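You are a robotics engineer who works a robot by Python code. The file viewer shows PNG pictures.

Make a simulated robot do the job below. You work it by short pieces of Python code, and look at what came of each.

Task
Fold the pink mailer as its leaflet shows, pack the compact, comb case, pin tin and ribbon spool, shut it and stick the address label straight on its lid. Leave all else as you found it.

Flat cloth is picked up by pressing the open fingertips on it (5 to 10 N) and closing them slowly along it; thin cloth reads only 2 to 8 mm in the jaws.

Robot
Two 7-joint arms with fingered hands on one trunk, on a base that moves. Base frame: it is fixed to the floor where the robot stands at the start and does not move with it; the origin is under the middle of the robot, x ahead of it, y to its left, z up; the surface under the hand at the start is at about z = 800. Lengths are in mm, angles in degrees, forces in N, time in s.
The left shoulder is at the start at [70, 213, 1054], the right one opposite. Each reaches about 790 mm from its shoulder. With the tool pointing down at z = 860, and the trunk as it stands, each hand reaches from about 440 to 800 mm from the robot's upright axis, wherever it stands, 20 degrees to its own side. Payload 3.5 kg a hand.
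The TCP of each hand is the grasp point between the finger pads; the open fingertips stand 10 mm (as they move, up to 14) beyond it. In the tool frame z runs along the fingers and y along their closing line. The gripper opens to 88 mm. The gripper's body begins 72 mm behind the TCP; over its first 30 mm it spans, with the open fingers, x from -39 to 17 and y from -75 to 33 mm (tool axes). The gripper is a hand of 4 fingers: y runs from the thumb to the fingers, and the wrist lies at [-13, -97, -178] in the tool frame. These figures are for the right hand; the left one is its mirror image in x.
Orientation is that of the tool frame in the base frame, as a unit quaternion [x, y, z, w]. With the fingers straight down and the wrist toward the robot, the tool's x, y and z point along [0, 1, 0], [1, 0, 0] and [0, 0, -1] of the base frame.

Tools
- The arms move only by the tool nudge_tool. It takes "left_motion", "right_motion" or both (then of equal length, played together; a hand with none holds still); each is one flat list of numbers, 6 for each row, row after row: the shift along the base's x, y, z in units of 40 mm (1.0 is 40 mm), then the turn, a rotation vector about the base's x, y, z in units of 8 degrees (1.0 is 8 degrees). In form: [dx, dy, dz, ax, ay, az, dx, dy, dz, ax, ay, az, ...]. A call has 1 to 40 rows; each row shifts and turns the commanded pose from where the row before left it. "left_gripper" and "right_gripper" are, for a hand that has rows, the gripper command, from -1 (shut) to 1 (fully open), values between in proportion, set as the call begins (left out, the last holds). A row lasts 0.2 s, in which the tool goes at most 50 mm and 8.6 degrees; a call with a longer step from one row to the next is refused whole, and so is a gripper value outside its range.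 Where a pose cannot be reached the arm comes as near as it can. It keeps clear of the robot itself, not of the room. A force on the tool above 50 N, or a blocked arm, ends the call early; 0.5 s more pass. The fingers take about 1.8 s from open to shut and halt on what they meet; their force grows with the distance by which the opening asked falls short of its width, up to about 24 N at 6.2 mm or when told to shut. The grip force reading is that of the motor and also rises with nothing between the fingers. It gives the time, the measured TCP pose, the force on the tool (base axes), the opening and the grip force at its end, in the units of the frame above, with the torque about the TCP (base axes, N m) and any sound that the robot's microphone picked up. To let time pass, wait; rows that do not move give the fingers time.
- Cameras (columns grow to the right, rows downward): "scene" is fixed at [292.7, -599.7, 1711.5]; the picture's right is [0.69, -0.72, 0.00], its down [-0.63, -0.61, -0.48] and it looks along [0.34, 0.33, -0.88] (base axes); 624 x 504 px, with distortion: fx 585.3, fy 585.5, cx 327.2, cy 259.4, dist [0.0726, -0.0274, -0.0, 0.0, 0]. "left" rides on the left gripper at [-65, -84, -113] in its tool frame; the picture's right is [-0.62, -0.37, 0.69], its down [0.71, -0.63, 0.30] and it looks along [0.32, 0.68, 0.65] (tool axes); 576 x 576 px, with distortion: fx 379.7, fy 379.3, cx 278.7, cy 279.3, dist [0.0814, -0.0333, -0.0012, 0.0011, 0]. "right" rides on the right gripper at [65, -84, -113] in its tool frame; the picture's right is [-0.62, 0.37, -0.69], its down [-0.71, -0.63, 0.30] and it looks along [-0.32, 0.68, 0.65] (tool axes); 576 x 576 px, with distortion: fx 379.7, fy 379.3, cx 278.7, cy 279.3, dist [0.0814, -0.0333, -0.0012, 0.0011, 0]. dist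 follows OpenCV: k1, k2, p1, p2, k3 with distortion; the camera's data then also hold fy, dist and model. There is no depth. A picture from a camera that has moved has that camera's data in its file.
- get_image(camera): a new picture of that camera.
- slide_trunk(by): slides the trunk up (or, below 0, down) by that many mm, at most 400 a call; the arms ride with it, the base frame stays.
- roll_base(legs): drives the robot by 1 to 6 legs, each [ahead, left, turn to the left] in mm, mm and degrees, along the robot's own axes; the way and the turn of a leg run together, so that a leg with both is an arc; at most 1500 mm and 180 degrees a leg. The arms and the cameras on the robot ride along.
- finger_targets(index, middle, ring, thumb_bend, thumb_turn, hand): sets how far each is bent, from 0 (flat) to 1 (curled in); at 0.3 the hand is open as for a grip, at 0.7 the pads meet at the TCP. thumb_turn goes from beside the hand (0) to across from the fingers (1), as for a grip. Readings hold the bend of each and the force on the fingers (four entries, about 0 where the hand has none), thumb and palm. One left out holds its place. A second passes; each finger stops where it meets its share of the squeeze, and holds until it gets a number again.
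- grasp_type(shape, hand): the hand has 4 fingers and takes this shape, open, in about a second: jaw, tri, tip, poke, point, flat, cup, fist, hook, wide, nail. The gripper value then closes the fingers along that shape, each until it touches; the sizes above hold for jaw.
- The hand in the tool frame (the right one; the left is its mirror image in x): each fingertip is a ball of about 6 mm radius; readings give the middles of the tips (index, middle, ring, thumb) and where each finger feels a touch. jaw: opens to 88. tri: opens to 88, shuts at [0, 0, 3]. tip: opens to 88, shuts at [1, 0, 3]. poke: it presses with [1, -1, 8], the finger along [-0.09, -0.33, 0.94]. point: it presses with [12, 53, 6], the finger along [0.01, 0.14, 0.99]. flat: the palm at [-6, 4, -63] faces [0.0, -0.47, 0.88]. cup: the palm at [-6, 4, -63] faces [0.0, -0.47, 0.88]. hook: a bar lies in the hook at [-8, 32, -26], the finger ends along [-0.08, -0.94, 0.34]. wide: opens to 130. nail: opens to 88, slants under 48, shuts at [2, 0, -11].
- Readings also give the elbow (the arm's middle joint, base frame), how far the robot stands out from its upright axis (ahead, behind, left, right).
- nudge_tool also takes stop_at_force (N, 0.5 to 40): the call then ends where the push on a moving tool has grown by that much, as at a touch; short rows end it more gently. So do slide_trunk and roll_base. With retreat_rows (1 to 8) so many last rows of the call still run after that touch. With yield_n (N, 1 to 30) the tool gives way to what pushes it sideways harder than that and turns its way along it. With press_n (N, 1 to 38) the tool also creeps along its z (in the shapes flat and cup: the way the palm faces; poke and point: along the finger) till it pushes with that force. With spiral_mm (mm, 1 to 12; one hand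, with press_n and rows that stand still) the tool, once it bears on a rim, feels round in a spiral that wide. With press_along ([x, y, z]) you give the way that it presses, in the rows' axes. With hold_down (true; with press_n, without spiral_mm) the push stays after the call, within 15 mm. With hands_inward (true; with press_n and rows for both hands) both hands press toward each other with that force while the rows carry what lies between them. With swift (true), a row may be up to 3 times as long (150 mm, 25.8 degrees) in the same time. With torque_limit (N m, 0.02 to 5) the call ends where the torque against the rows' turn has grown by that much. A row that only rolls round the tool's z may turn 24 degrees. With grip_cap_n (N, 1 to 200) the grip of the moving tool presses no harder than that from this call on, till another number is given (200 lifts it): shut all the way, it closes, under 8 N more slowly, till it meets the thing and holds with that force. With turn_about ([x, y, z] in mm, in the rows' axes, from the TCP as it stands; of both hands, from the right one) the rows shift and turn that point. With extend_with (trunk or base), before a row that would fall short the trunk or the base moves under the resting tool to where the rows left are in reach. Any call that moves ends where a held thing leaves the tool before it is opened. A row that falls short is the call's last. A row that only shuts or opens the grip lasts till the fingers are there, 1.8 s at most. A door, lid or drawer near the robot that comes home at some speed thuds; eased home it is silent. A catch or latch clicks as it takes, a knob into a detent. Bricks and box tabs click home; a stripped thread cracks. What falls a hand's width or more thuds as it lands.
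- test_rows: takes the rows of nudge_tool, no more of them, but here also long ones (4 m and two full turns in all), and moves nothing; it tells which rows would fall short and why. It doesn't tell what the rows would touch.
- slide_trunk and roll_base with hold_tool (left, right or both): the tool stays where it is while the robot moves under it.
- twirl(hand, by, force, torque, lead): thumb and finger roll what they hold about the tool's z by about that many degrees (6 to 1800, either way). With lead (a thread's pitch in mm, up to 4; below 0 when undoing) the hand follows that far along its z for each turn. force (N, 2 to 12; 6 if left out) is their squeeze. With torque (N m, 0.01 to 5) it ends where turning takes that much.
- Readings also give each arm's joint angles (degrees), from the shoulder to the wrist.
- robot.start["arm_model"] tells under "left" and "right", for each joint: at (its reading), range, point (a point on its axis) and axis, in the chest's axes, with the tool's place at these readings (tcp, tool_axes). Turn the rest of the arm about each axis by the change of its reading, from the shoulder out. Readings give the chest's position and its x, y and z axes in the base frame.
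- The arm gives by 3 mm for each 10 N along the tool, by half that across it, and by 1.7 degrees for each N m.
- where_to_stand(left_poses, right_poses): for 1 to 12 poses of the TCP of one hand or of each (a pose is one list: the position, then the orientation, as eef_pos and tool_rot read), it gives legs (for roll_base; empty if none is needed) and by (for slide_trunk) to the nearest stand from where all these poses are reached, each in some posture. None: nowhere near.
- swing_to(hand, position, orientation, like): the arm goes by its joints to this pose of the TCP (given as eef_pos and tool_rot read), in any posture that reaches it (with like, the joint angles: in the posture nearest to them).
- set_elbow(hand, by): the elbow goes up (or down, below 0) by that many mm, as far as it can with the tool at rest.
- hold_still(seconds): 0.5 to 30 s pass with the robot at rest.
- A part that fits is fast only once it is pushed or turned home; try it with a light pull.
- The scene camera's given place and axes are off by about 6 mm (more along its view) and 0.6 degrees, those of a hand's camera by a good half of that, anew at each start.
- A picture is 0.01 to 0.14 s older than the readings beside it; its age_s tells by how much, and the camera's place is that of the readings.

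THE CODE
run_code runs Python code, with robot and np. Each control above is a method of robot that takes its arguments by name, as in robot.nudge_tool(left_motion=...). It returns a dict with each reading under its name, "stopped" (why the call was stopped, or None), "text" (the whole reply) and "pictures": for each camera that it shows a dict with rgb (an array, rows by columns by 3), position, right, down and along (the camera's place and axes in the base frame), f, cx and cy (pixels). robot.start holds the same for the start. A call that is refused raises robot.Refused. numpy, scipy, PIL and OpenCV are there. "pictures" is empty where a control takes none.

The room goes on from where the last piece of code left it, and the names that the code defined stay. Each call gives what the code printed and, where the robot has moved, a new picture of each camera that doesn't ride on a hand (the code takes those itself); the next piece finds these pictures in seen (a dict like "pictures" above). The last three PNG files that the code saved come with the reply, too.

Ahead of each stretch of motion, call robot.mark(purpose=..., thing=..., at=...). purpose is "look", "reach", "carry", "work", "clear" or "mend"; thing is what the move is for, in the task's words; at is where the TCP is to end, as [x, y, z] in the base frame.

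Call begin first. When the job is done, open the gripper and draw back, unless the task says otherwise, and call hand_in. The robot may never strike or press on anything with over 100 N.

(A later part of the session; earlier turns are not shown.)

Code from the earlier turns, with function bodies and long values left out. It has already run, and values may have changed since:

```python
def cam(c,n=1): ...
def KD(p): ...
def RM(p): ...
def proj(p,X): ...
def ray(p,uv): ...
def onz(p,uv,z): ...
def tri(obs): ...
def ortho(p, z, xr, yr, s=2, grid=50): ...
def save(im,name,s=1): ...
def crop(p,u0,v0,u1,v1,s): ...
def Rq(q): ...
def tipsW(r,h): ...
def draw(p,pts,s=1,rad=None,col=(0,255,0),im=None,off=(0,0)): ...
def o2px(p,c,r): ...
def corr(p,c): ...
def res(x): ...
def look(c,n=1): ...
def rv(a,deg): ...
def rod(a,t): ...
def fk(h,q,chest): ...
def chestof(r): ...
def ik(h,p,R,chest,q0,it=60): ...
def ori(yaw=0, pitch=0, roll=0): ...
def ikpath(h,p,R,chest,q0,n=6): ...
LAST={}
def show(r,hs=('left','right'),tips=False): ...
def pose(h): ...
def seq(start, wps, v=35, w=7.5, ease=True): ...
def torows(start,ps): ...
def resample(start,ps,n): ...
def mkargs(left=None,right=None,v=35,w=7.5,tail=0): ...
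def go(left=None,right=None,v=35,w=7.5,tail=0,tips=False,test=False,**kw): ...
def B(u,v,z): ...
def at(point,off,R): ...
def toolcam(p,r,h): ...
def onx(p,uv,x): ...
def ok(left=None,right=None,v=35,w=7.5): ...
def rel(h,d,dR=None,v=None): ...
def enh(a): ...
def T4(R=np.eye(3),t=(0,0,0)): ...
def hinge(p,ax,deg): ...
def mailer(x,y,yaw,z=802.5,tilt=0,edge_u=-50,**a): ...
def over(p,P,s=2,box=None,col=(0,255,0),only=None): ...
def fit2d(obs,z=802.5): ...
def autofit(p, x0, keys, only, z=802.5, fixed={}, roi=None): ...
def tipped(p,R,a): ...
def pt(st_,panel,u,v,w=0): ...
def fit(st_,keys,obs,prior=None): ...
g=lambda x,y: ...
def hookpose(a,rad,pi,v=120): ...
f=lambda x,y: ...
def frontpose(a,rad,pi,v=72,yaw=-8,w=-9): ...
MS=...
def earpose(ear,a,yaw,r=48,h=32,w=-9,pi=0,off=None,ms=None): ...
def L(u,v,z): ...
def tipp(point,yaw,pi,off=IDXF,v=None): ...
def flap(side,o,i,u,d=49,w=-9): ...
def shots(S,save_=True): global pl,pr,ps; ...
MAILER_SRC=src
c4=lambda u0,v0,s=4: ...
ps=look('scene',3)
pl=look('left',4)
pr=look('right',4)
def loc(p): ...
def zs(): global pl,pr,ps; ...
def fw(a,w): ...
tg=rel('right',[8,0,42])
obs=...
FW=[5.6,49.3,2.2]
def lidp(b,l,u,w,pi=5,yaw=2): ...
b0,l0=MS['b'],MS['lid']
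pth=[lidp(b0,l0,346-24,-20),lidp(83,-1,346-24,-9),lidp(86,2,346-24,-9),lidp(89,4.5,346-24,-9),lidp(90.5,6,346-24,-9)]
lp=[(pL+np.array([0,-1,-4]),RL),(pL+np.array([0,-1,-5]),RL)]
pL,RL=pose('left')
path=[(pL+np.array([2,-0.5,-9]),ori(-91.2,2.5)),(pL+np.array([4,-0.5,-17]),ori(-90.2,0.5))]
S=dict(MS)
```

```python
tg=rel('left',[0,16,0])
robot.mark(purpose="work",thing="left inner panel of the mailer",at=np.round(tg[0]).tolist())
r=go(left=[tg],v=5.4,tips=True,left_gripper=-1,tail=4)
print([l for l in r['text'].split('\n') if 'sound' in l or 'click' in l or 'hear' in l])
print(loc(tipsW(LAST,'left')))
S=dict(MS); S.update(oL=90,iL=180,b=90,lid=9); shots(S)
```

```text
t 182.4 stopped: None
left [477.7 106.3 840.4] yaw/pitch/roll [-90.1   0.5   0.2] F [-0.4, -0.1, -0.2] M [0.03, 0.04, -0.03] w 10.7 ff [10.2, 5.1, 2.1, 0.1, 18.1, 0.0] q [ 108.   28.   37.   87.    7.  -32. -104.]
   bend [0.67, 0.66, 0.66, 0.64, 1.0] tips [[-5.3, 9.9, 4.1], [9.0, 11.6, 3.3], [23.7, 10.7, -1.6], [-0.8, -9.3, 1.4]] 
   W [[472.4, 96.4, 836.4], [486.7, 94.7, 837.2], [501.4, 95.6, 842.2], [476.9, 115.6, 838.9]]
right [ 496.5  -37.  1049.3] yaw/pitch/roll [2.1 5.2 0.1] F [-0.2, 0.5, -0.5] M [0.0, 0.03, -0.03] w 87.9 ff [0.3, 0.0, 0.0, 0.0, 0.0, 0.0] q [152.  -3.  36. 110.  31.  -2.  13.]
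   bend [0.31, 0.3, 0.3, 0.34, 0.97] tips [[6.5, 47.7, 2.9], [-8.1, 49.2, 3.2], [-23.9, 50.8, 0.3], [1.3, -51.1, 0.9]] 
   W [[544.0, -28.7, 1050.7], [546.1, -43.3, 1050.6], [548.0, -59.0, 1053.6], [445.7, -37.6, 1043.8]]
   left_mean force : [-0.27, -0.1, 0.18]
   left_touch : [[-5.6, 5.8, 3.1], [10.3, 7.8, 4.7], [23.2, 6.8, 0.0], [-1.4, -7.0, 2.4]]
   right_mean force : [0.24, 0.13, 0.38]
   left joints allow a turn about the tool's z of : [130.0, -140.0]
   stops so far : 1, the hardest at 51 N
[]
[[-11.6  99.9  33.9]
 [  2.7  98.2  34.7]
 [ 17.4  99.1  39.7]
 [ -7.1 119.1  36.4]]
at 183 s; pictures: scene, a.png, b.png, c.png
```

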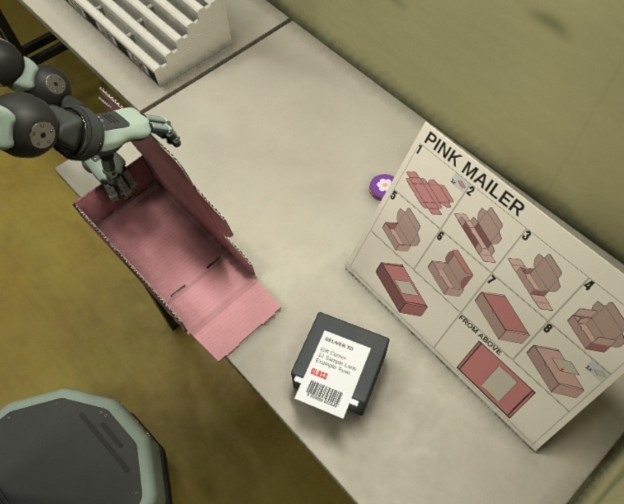

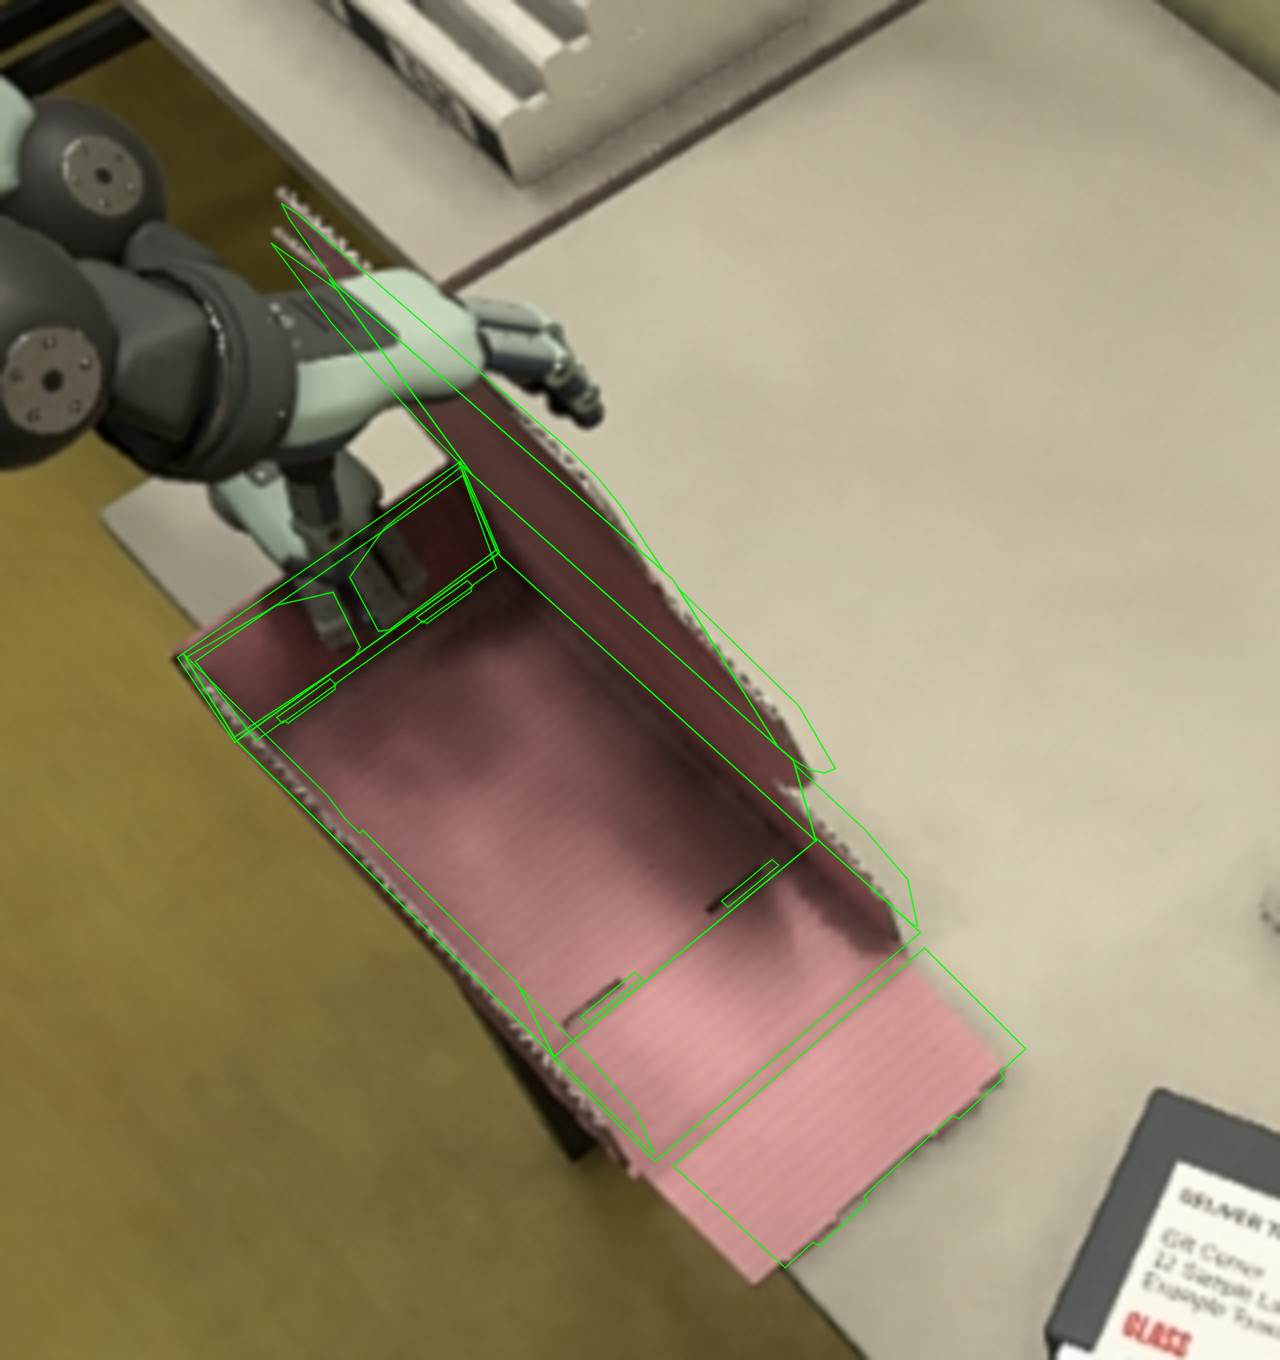

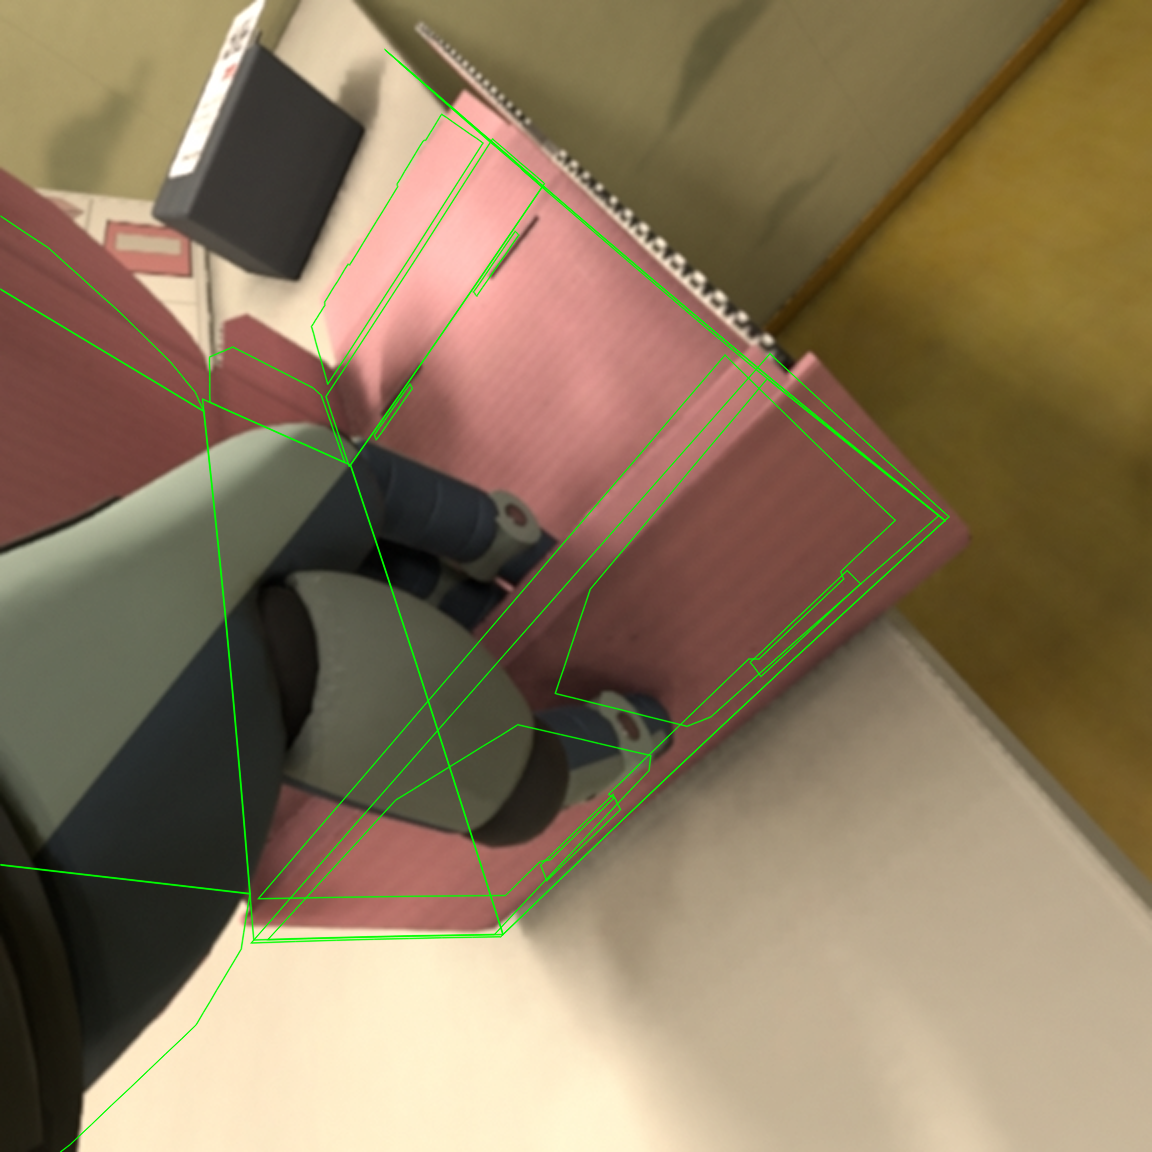

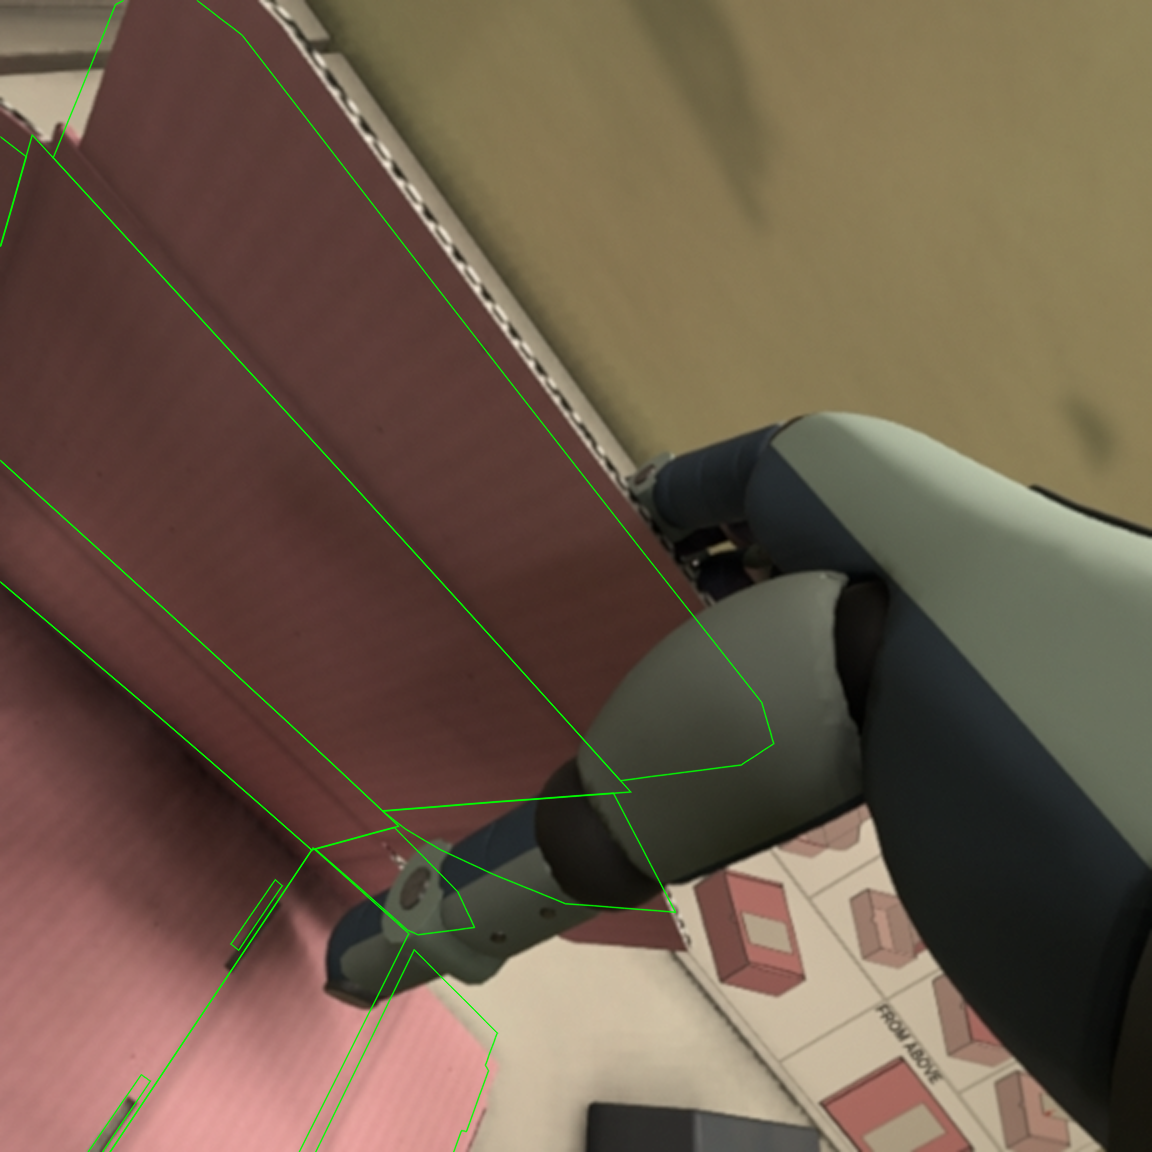

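```python
print(r['text'])
ps=look('scene',6); pl=look('left',4)
im=crop(ps,60,130,180,250,10).astype(float)/255; save((np.clip(im*1.3,0,1)**0.6*255).astype(np.uint8),'a.png',1)
save(crop(pl,280,130,520,370,5),'b.png',1)
```

```text
clock: 182.4
left_eef_pos: [477.7, 106.3, 840.4]
left_tool_rot: [1.0, -0.001, 0.002, 0.004]
left_ft_force: [-0.4, -0.1, -0.2]
left_mean force: [-0.27, -0.1, 0.18]
left_moment: [0.03, 0.04, -0.03]
left_gripper_width: 10.7
left_grip_force: 23.8
left_shape: jaw
left_bend: [0.67, 0.66, 0.66, 0.64, 1.0]
left_finger forces: [10.2, 5.1, 2.1, 0.1, 18.1, 0.0]
left_fingertips: [[-5.3, 9.9, 4.1], [9.0, 11.6, 3.3], [23.7, 10.7, -1.6], [-0.8, -9.3, 1.4]]
left_touch: [[-5.6, 5.8, 3.1], [10.3, 7.8, 4.7], [23.2, 6.8, 0.0], [-1.4, -7.0, 2.4]]
left_joint angles: [107.5, 27.6, 36.8, 87.0, 7.4, -32.1, -104.2]
left_elbow: [305.9, 333.4, 1210.8]
right_eef_pos: [496.5, -37.0, 1049.3]
right_tool_rot: [0.693, 0.719, 0.033, 0.031]
right_ft_force: [-0.2, 0.5, -0.5]
right_mean force: [0.24, 0.13, 0.38]
right_moment: [0.0, 0.03, -0.03]
right_gripper_width: 87.9
right_grip_force: 0.0
right_shape: wide
right_bend: [0.31, 0.3, 0.3, 0.34, 0.97]
right_finger forces: [0.3, 0.0, 0.0, 0.0, 0.0, 0.0]
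right_fingertips: [[6.5, 47.7, 2.9], [-8.1, 49.2, 3.2], [-23.9, 50.8, 0.3], [1.3, -51.1, 0.9]]
right_joint angles: [151.5, -3.0, 35.7, 109.7, 31.1, -2.2, 12.7]
right_elbow: [196.5, -178.6, 1402.4]
left joints allow a turn about the tool's z of: [130.0, -140.0]
trunk travel left (down, up): [-718.0, 122.0]
robot x, y, heading: [-35.5, -0.5, -0.4]
stands out: [590.0, 265.0, 412.0, 273.0]
chest position: [-26.3, 2.5, 1152.9]
chest axes: [[1.0, -0.0046, -0.0034], [0.0046, 1.0, -0.0008], [0.0034, 0.0008, 1.0]]
stops so far: 1, the hardest at 51 N
at 183 s; pictures: a.png, b.png
```

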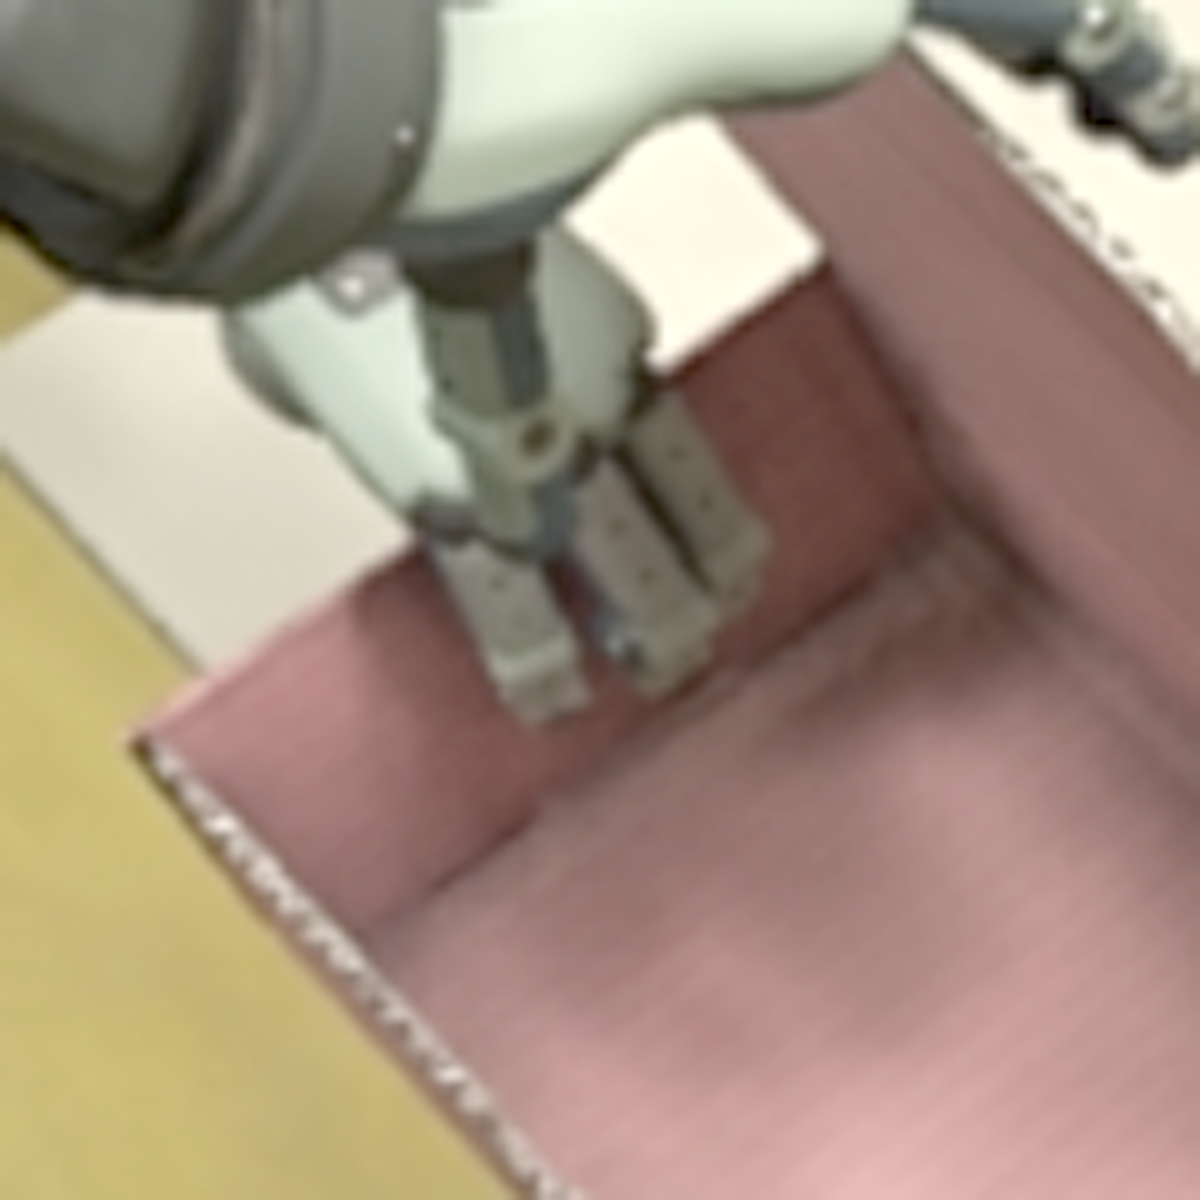

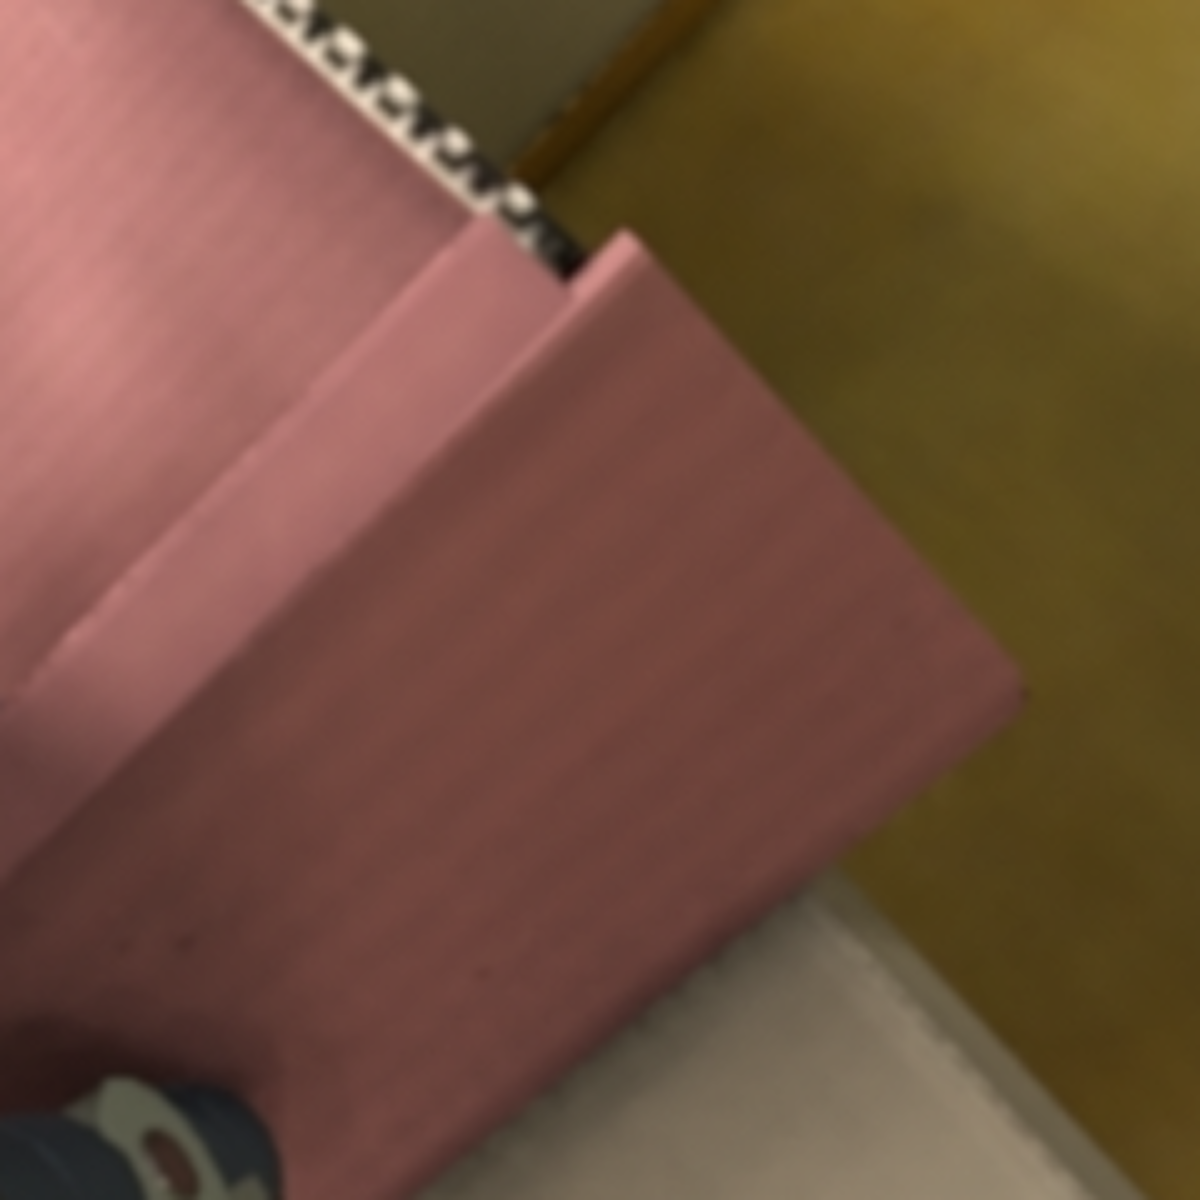

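```python
src=MAILER_SRC.replace("@hinge([edge_u,0,-3],[0,-1,0],tilt)","@hinge([edge_u,0,-3],[0,-1,0],tilt)@hinge([0,114,-3],[-1,0,0],g('roll'))")
exec(src); MAILER_SRC=src
pr=look('right',3)
Bq=c4(280,130,5); Aq=c4(60,130,10)
obs=[('iR',(68,-256),ps,f(1006,1069)),('iR',(-68,-256),ps,f(752,1284)),('dR',(258,-163),pr,g(686,950)),('dL',(258,163),ps,f(277,232)),
('oL',(-75,114,-3),pl,Bq(1025,690)),('oL',(-75,182,-3),pl,Bq(645,248)),('oL',(75,114,-3),pl,g(500,930)),('oL',(75,182,-3),pl,g(245,922)),
('floor',(24.5,-109.5),ps,f(709,911)),('floor',(-24.5,-109.5),ps,f(622,983)),('floor',(-54,-109.5),ps,f(566,1027)),('floor',(-54,-109.5),pl,g(538,217)),('floor',(-24.5,-109.5),pl,g(492,277)),('iR',(-68,-256),pl,g(464,90)),('floor',(24.5,-109.5),pr,g(229,966)),('floor',(-24.5,-109.5),pr,g(131,1101)),('front',(-142,114,-1.5),ps,Aq(135,742)),('feR',(-124,-182.5),pl,g(418,26))]
S=dict(MS); S.update(oL=90,iL=180,b=90,lid=9,roll=0,z=802.5)
S=fit(S,['x','y','z','yaw','roll','tilt','f','lid','oL'],obs)
P,M=mailer(**S)
save(over(ps,P,4,(30,40,350,380)),'a.png',1); save(over(pl,P,2),'b.png',1)
im=over(ps,P,10,(60,130,180,250),only=['slotL1','slotL-1','floor']).astype(float)/255; save((np.clip(im*1.3,0,1)**0.6*255).astype(np.uint8),'c.png',1)
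```

```text
{'x': 479.7, 'y': -3.6, 'yaw': -2.4, 'tilt': 2.5, 'b': 90, 'lid': 4.8, 'f': 91.6, 'feL': 92, 'beL': 92, 'oL': 92.0, 'iL': 180, 'roll': 0.4, 'z': 800.2} res [1.1 1.6 1.9 1.5 1.3 1.  2.9 0.8 1.7 1.5 1.3 2.  2.1 2.4 1.8 1.8 0.8 2.3]
at 183 s; pictures: a.png, b.png, c.png
```

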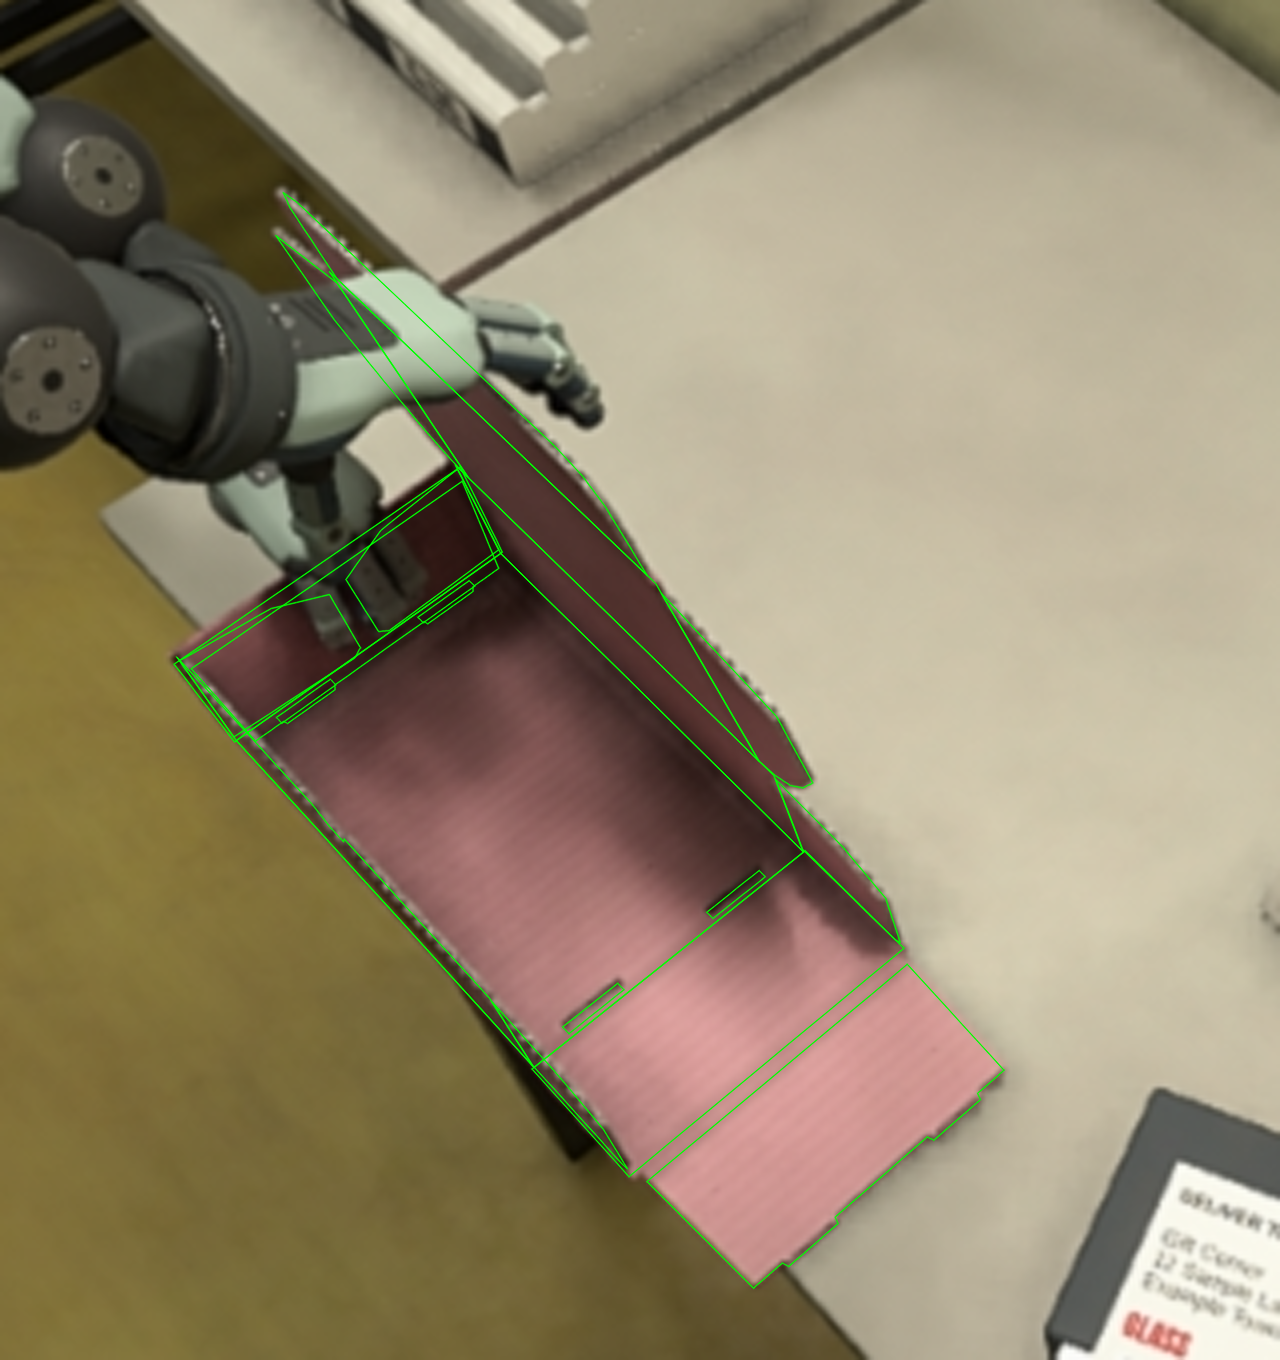

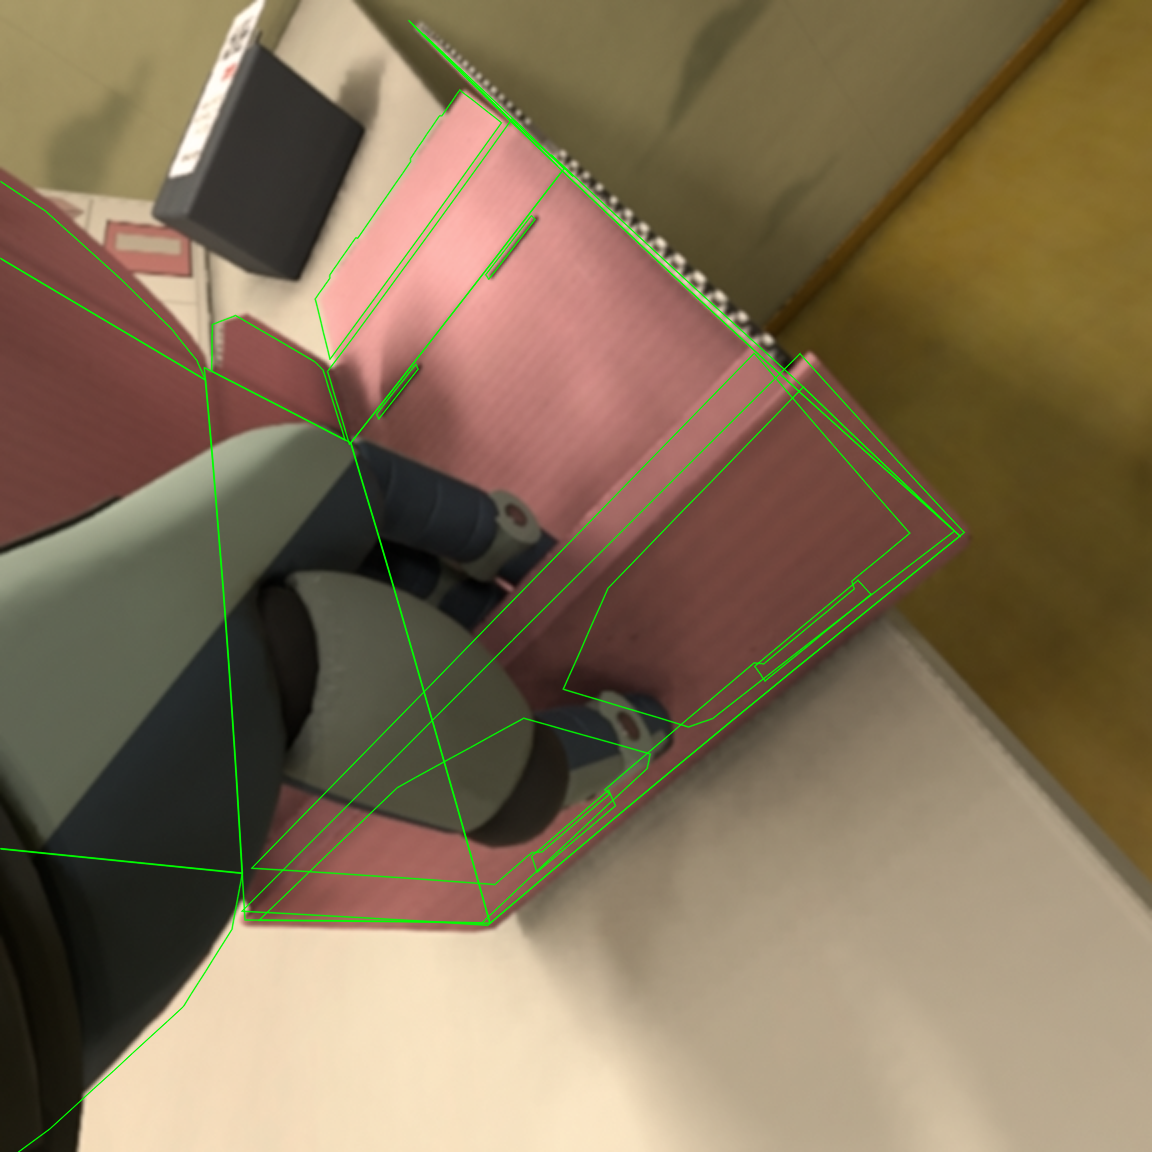

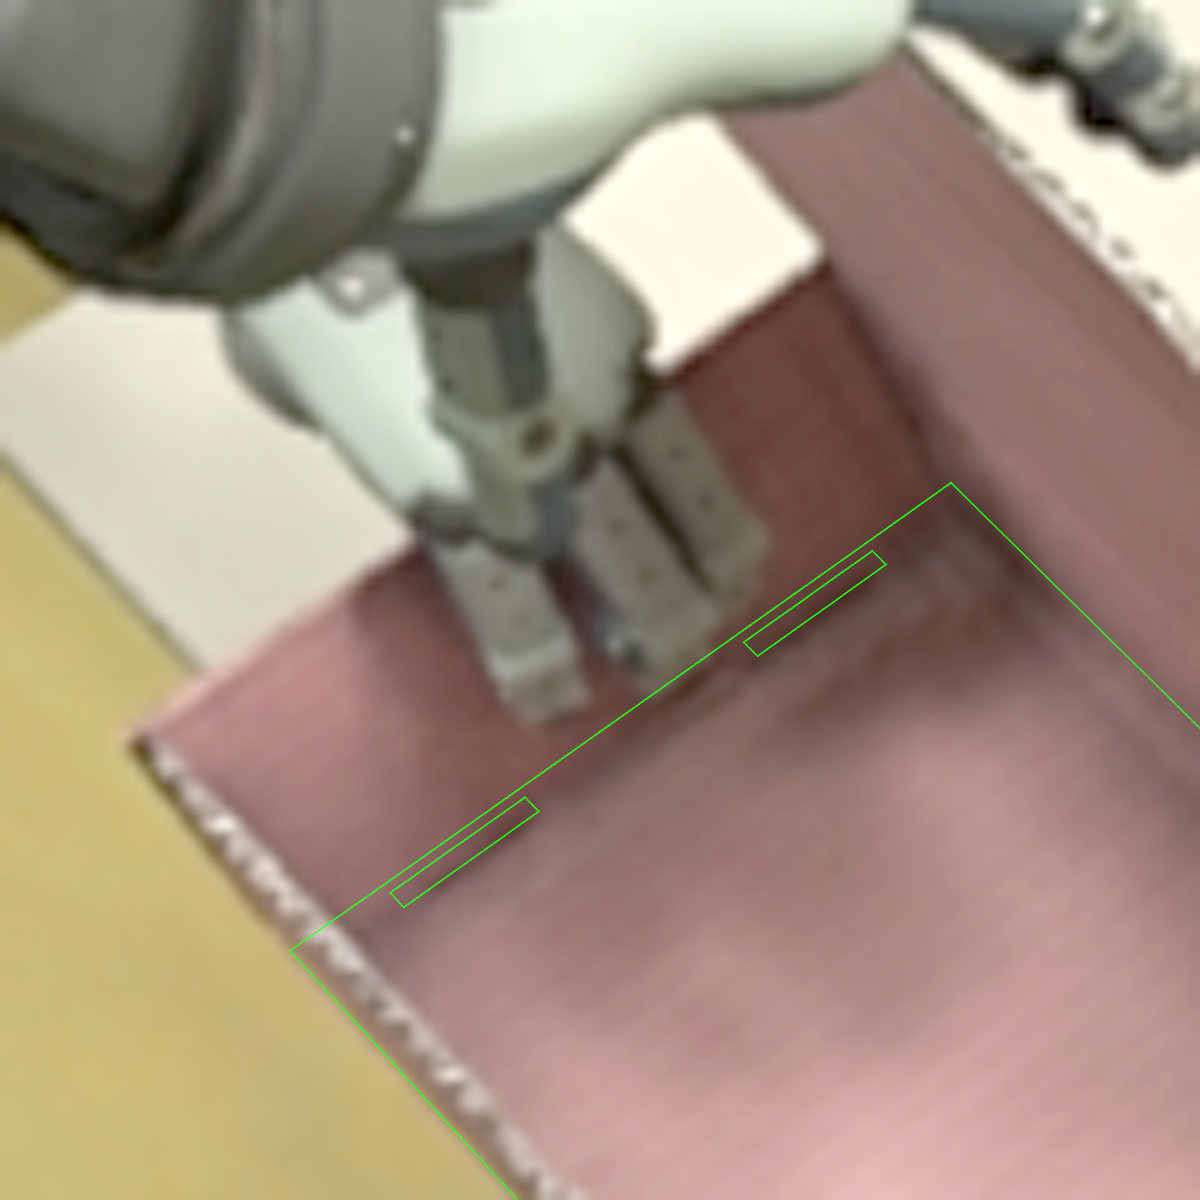

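```python
p,R=pose('right')
pth=[(p+np.array([30,-8,3]),R,18),(np.array([528,-150,1058]),ori(12,5)),(np.array([455,-215,1020]),ori(42,3)),(np.array([400,-245,900]),ori(80,0))]
pL,RL=pose('left'); lp=[(pL+np.array([-10,0,0]),ori(-91.7,0.5))]
if ok(right=pth,left=lp,v=42):
    robot.mark(purpose="reach",thing="front-right ear of the mailer",at=[400,-245,900])
    r=go(right=pth,left=lp,v=42,tips=True)
    r=robot.finger_targets(index=0,middle=0.92,ring=0.92,thumb_bend=0.5,hand='right'); show(r,('right',),tips=True)
    MS.update(x=467,y=-3.6,yaw=-4,b=88,lid=0,f=91,oL=90,iL=180); shots(MS)
```

```text
t 187.0 stopped: None
left [467.2 106.7 839.4] yaw/pitch/roll [-91.6   0.3  -0.1] F [0.3, -1.1, 0.6] M [-0.02, 0.01, -0.01] w 9.4 ff [12.8, 5.3, 1.9, 0.0, 20.3, 0.0] q [ 108.   28.   36.   89.    7.  -32. -105.]
   bend [0.69, 0.68, 0.69, 0.64, 1.0] tips [[-3.9, 9.1, 3.7], [9.6, 8.6, 3.3], [22.3, 8.8, -1.0], [-0.8, -9.3, 1.4]] 
   W [[463.0, 97.7, 835.8], [476.5, 97.8, 836.1], [489.2, 97.3, 840.4], [466.7, 116.0, 837.9]]
right [ 399.2 -245.7  898.3] yaw/pitch/roll [79.8  0.1 -0.1] F [-0.9, 0.4, -0.1] M [-0.03, -0.03, 0.0] w 89.0 ff [0.0, 0.1, 0.1, 0.0, 0.1, 0.1] q [ 138.   37.   -2.  110.  -12.  -31. -100.]
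   bend [0.3, 0.3, 0.3, 0.34, 0.97] tips [[5.4, 49.1, 2.2], [-8.1, 49.2, 3.2], [-23.9, 50.8, 0.3], [1.3, -51.1, 0.9]] 
   W [[402.6, -196.4, 896.2], [415.9, -198.7, 895.2], [431.7, -199.9, 898.2], [388.9, -295.8, 897.3]]
   left_touch : [[-4.7, 5.4, 3.2], [9.5, 5.8, 2.5], [21.7, 5.3, -1.4], [0.4, -6.7, 1.6]]
   left joints allow a turn about the tool's z of : [120.0, -200.0]
   right joints allow a turn about the tool's z of : [300.0, -120.0]
   stops so far : 1, the hardest at 51 N
t 188.2 stopped: None
right [ 399.3 -245.6  898.3] yaw/pitch/roll [79.8  0.  -0.1] F [-1.1, 0.1, 1.0] M [-0.02, 0.0, 0.04] w 76.5 ff [0.0, 0.0, 0.0, 0.0, 0.0, 0.0] q [ 138.   37.   -1.  110.  -12.  -31. -100.]
   bend [0.18, 0.7, 0.68, 0.5, 0.98] tips [[7.0, 62.3, -3.7], [-9.1, 9.8, -1.8], [-23.3, 9.7, -0.4], [4.0, -28.9, 2.4]] 
   W [[403.4, -183.0, 902.0], [410.0, -237.6, 900.1], [423.9, -240.2, 898.7], [390.2, -273.3, 895.9]]
   left_mean force : [-0.43, -0.02, 0.07]
   left_touch : [[-4.6, 5.7, 3.6], [9.1, 6.0, 3.6], [21.8, 5.1, -1.5], [0.3, -5.4, 1.5]]
   right_mean force : [0.0, -0.2, -0.05]
   stops so far : 1, the hardest at 51 N
at 188 s; pictures: scene, a.png, b.png, c.png
```

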